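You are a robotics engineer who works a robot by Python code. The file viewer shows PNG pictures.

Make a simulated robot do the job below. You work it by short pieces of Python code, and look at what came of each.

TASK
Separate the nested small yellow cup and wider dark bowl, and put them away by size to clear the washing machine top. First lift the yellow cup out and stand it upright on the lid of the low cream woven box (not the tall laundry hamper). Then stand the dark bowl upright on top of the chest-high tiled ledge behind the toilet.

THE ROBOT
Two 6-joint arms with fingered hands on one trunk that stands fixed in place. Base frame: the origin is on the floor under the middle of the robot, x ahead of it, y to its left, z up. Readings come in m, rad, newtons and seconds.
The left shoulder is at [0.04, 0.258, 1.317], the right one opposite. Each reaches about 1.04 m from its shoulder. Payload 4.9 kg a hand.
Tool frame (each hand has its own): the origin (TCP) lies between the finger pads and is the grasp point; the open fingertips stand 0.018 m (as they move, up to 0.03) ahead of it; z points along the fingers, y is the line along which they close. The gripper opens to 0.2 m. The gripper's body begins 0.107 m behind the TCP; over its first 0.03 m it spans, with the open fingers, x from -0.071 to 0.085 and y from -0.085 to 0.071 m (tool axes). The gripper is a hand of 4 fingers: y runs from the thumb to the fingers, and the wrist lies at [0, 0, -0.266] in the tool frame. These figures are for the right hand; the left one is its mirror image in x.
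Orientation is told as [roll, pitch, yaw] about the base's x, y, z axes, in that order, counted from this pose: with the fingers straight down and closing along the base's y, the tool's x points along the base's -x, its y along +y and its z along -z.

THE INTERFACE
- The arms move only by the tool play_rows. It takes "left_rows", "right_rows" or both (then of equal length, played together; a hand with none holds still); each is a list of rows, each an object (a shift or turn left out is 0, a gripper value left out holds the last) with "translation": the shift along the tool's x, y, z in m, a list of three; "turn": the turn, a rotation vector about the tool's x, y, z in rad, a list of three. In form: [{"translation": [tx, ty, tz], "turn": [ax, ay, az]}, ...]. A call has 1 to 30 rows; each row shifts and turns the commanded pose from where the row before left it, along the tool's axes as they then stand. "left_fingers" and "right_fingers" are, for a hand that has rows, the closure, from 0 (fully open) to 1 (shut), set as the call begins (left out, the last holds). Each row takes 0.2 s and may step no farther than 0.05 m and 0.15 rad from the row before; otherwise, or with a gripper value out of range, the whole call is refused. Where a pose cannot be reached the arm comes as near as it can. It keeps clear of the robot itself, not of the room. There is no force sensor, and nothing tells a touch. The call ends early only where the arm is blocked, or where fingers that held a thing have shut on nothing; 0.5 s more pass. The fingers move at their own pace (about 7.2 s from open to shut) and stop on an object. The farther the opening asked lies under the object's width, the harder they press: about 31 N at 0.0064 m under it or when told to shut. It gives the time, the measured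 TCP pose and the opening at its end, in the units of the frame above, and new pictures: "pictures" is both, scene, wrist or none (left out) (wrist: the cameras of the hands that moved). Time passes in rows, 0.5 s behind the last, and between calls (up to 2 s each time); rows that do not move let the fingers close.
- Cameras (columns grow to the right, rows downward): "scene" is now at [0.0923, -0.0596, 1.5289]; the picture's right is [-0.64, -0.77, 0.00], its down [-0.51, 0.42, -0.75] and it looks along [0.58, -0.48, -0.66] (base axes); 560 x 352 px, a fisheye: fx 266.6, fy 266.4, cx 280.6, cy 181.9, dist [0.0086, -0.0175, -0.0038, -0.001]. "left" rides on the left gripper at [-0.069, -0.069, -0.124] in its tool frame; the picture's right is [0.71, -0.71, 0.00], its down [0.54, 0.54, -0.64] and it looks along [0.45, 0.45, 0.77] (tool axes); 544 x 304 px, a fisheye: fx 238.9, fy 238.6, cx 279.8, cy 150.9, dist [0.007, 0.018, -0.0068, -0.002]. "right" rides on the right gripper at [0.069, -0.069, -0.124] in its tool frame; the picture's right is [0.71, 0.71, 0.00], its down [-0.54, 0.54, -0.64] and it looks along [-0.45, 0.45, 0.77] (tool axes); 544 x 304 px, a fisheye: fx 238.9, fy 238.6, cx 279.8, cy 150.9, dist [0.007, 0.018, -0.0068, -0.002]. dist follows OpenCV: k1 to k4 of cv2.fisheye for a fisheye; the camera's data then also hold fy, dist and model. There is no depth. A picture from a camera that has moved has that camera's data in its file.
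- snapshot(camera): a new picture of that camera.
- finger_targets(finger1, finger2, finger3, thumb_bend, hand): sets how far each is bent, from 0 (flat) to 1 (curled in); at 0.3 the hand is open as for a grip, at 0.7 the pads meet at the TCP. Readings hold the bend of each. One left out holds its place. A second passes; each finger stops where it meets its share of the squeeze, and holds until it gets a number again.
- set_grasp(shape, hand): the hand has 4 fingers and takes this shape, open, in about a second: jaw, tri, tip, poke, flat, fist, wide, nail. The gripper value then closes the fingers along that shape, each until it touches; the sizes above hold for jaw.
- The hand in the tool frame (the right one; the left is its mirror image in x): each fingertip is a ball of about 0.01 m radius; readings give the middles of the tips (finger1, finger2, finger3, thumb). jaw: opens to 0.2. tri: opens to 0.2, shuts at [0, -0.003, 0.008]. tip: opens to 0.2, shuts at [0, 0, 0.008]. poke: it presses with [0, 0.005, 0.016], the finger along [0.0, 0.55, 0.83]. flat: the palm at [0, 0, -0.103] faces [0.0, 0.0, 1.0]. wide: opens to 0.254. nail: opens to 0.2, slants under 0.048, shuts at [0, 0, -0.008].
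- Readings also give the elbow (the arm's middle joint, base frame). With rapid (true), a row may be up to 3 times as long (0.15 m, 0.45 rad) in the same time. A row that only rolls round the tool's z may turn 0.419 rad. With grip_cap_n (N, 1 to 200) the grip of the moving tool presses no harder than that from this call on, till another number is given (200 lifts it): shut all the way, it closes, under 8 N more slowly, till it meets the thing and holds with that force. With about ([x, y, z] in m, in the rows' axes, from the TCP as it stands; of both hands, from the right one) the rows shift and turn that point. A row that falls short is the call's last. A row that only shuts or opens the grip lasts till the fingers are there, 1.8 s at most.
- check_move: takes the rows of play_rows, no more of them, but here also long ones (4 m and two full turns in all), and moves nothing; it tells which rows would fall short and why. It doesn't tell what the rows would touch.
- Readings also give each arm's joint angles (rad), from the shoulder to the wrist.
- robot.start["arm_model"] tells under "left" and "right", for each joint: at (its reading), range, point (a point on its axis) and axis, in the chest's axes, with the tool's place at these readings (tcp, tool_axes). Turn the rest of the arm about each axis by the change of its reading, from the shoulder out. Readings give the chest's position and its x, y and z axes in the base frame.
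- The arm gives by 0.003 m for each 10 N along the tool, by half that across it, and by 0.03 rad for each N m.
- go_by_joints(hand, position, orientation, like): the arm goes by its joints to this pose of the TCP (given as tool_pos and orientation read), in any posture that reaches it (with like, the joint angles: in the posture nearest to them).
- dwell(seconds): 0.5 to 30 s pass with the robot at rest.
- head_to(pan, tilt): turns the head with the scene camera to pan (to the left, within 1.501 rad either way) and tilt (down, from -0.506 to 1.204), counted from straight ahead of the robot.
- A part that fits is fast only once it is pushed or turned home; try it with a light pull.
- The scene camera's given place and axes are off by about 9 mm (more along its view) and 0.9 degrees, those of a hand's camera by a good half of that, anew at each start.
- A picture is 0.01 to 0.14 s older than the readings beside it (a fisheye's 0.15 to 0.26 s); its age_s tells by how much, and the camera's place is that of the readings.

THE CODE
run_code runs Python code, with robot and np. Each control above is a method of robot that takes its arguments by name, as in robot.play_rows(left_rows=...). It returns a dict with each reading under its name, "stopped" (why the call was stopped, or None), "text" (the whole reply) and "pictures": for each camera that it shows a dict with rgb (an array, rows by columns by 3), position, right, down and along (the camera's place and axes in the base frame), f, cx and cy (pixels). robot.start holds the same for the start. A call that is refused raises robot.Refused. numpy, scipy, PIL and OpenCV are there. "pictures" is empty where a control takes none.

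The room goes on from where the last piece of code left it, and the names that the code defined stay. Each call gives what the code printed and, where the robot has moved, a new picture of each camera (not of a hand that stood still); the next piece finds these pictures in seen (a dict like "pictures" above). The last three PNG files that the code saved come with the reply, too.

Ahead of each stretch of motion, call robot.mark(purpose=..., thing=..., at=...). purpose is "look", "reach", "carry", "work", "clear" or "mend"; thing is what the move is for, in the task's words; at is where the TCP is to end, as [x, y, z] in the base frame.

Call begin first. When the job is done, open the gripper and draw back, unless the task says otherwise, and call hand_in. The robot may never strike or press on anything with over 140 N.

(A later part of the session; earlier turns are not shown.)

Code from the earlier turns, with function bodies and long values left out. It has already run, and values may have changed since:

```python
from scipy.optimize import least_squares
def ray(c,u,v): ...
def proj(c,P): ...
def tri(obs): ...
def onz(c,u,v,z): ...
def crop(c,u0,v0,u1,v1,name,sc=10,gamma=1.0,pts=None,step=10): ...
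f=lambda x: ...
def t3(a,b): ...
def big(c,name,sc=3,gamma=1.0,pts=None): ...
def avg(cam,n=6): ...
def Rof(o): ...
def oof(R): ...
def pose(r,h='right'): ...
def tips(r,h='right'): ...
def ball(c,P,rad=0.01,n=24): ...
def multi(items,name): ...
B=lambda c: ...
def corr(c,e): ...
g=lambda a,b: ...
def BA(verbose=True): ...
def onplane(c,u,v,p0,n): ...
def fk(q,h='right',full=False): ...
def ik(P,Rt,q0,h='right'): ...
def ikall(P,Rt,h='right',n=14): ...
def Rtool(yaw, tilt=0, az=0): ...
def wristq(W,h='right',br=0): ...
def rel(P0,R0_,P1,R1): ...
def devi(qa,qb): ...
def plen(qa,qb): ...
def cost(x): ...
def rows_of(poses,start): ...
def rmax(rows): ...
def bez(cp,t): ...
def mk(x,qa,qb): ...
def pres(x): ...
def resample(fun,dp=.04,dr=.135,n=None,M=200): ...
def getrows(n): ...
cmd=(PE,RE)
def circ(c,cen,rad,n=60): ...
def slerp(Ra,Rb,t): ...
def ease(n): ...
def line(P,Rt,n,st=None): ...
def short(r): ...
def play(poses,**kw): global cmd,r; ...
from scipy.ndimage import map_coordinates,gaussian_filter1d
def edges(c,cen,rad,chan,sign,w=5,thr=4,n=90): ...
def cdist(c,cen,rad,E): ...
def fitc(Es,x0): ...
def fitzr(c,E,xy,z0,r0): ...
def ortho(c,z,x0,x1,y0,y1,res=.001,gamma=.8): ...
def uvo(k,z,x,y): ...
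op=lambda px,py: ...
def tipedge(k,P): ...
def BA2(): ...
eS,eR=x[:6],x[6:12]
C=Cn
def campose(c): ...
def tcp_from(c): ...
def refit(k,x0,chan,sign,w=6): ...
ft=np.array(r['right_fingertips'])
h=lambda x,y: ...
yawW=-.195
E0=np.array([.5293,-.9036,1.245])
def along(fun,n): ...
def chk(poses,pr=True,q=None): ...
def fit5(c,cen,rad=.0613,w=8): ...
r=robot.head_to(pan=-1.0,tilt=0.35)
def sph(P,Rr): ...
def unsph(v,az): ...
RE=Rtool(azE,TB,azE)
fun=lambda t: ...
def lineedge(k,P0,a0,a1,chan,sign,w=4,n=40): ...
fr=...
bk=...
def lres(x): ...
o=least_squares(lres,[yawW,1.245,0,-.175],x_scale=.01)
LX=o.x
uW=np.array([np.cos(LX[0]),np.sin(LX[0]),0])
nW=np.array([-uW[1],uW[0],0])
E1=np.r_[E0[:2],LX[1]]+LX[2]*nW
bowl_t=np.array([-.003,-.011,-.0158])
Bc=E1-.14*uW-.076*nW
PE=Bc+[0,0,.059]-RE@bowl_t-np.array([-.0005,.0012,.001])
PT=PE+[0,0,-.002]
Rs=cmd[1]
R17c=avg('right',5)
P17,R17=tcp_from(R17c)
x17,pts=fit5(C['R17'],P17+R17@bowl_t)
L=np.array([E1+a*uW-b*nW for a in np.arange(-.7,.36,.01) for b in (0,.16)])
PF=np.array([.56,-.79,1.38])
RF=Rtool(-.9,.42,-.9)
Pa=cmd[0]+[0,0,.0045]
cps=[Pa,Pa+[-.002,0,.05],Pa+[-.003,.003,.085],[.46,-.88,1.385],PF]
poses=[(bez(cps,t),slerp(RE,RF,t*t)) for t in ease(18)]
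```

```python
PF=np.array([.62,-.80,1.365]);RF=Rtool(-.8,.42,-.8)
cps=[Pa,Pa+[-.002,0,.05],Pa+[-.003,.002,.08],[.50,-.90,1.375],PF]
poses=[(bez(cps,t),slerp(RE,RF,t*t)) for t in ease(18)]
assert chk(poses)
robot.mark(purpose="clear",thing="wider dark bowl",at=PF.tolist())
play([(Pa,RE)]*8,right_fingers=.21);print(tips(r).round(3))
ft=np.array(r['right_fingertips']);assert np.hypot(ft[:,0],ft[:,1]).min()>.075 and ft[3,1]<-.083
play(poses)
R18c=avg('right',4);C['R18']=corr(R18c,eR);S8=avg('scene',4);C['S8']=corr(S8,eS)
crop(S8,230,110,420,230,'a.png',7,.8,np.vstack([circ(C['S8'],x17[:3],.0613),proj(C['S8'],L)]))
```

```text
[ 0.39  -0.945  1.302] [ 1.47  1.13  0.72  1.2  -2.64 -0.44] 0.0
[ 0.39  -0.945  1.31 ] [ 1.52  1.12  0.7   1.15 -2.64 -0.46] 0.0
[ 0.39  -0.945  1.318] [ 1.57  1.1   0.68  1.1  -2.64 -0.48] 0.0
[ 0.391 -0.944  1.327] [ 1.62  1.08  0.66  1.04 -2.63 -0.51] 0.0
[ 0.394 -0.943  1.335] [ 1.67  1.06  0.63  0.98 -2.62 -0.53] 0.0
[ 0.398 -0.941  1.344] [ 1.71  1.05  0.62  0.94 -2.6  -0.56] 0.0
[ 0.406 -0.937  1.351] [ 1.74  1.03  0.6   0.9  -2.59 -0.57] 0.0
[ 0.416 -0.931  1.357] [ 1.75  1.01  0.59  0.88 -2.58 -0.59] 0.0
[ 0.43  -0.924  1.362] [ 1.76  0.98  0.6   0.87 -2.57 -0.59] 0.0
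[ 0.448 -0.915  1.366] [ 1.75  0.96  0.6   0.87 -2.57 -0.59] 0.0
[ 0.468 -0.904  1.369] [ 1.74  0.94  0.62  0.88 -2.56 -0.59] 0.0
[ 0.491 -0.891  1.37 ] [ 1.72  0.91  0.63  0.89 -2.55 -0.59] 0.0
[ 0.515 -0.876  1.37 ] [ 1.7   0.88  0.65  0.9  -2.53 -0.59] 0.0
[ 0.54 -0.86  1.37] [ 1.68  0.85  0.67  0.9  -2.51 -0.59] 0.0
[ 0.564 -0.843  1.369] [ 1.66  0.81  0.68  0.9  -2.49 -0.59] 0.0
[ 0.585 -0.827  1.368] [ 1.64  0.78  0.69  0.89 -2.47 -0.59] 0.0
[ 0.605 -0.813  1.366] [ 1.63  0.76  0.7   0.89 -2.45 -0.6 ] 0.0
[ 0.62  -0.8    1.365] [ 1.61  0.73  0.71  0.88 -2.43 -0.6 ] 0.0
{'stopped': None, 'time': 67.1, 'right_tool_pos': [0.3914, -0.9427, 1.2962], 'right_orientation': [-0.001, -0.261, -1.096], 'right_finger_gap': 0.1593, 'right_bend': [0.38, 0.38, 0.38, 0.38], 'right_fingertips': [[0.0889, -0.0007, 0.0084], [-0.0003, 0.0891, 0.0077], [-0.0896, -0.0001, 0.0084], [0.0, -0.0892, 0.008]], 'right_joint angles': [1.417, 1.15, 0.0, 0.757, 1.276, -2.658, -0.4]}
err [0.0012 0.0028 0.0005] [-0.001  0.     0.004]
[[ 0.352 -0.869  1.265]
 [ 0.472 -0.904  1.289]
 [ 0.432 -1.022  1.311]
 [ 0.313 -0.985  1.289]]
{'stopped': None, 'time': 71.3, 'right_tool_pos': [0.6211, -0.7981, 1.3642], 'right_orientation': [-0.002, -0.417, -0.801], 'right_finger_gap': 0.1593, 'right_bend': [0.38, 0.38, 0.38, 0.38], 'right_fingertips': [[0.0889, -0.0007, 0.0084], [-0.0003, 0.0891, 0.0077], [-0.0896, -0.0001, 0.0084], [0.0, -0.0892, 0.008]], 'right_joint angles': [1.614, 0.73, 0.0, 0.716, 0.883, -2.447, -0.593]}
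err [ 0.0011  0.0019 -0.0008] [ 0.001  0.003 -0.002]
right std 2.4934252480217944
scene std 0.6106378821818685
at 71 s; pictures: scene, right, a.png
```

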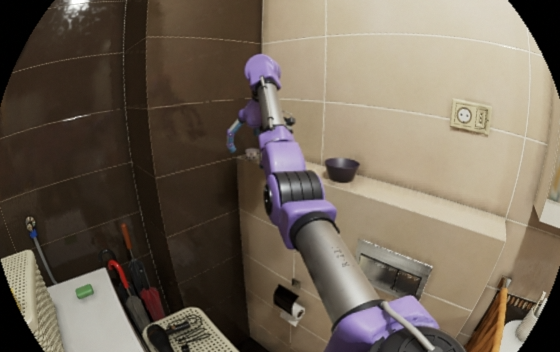

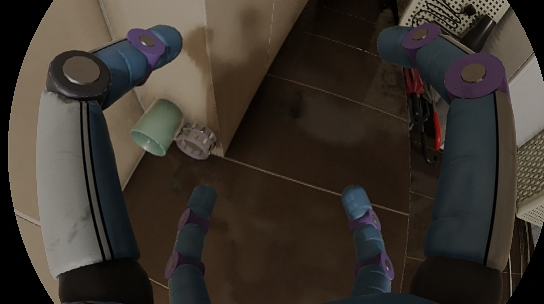

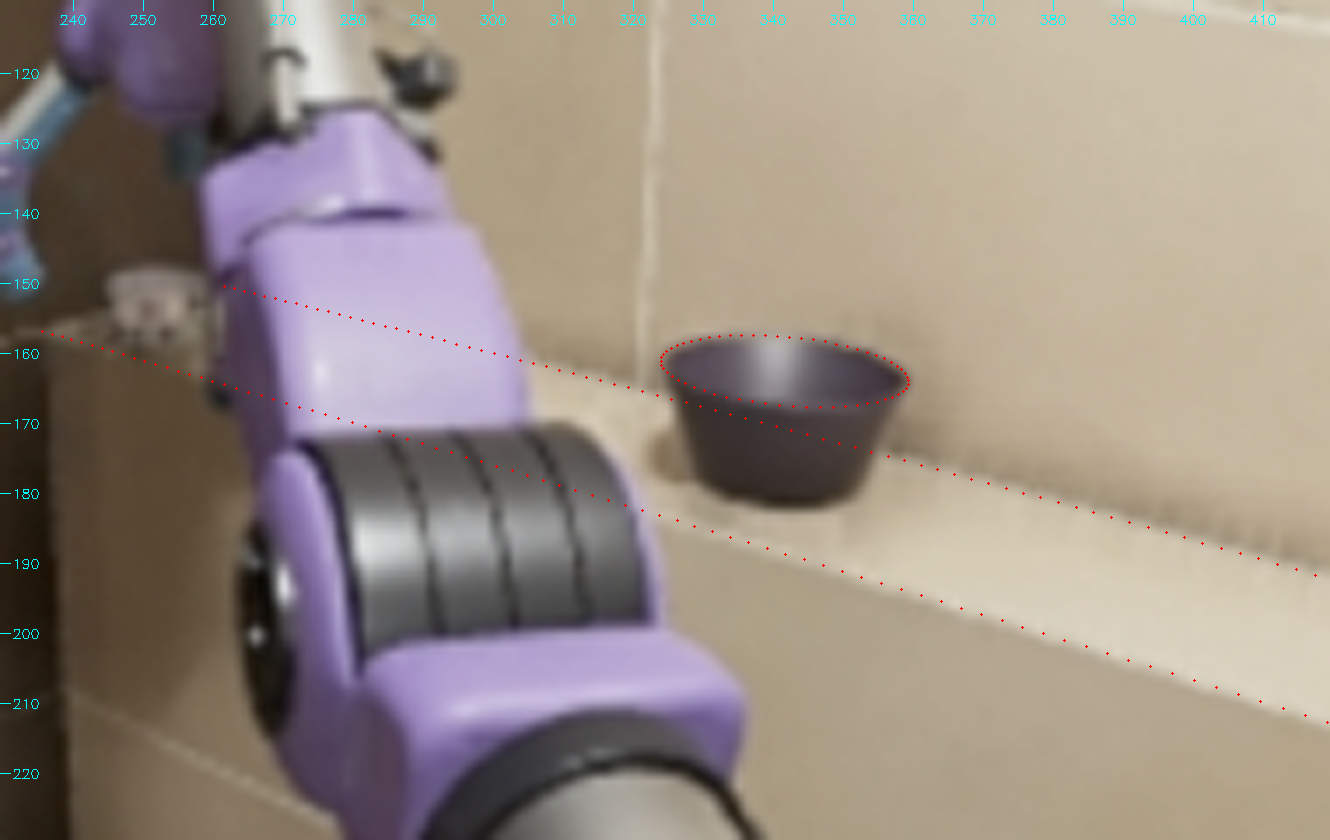

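```python
robot.mark(purpose="look",thing="yellow cup on the box lid and dark bowl on the ledge",at=cmd[0].tolist())
r=robot.head_to(pan=-.55,tilt=.45);S9=avg('scene',3);C['S9']=corr(S9,eS)
big(S9,'a.png',3,.85,np.vstack([circ(C['S9'],[.803,.099,1.165],.0346,20),proj(C['S9'],np.array([[1.0767,-.1788,.8589],[.7644,.067,1.1065]]))]))
```

```text
scene std 0.5440706367930281
at 73 s; pictures: scene, a.png
```

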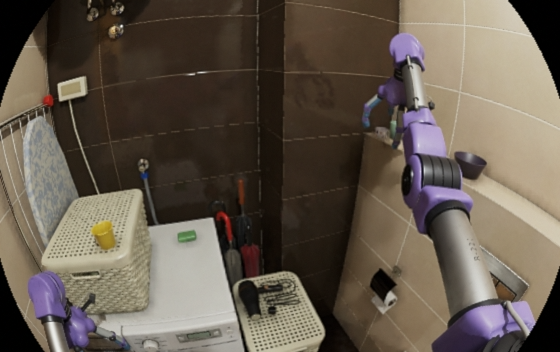

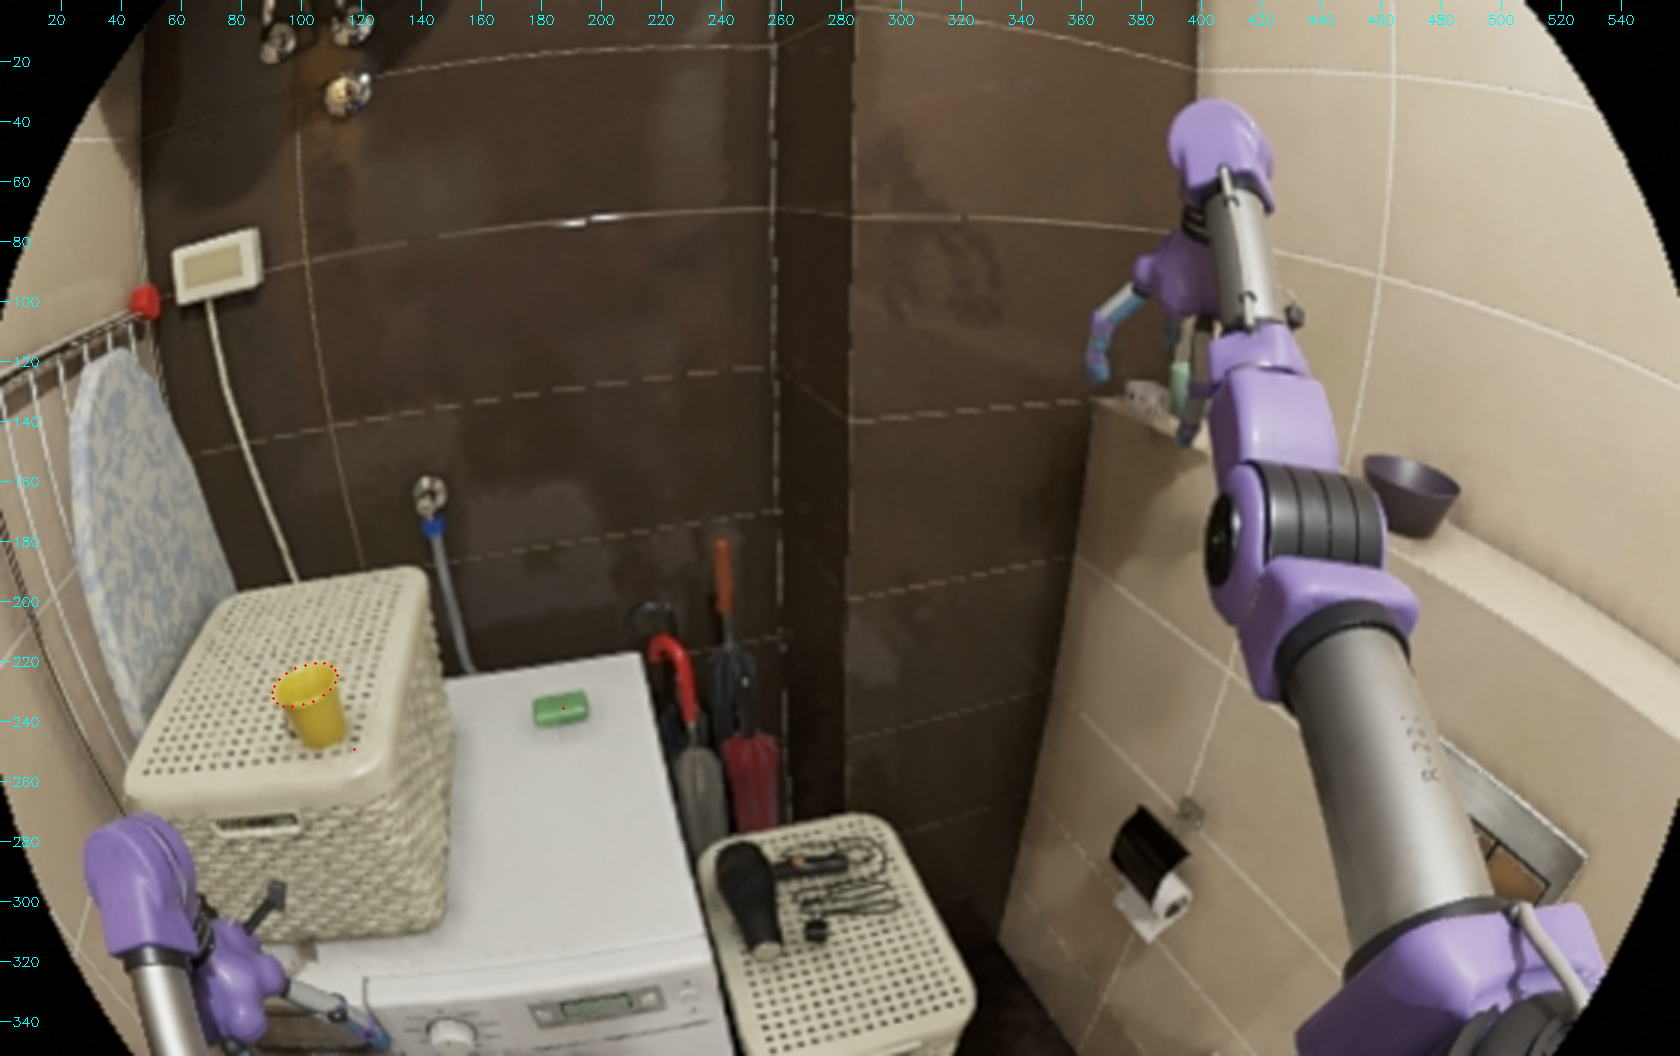

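Request:
hand_in()

```text
Handed in.
```

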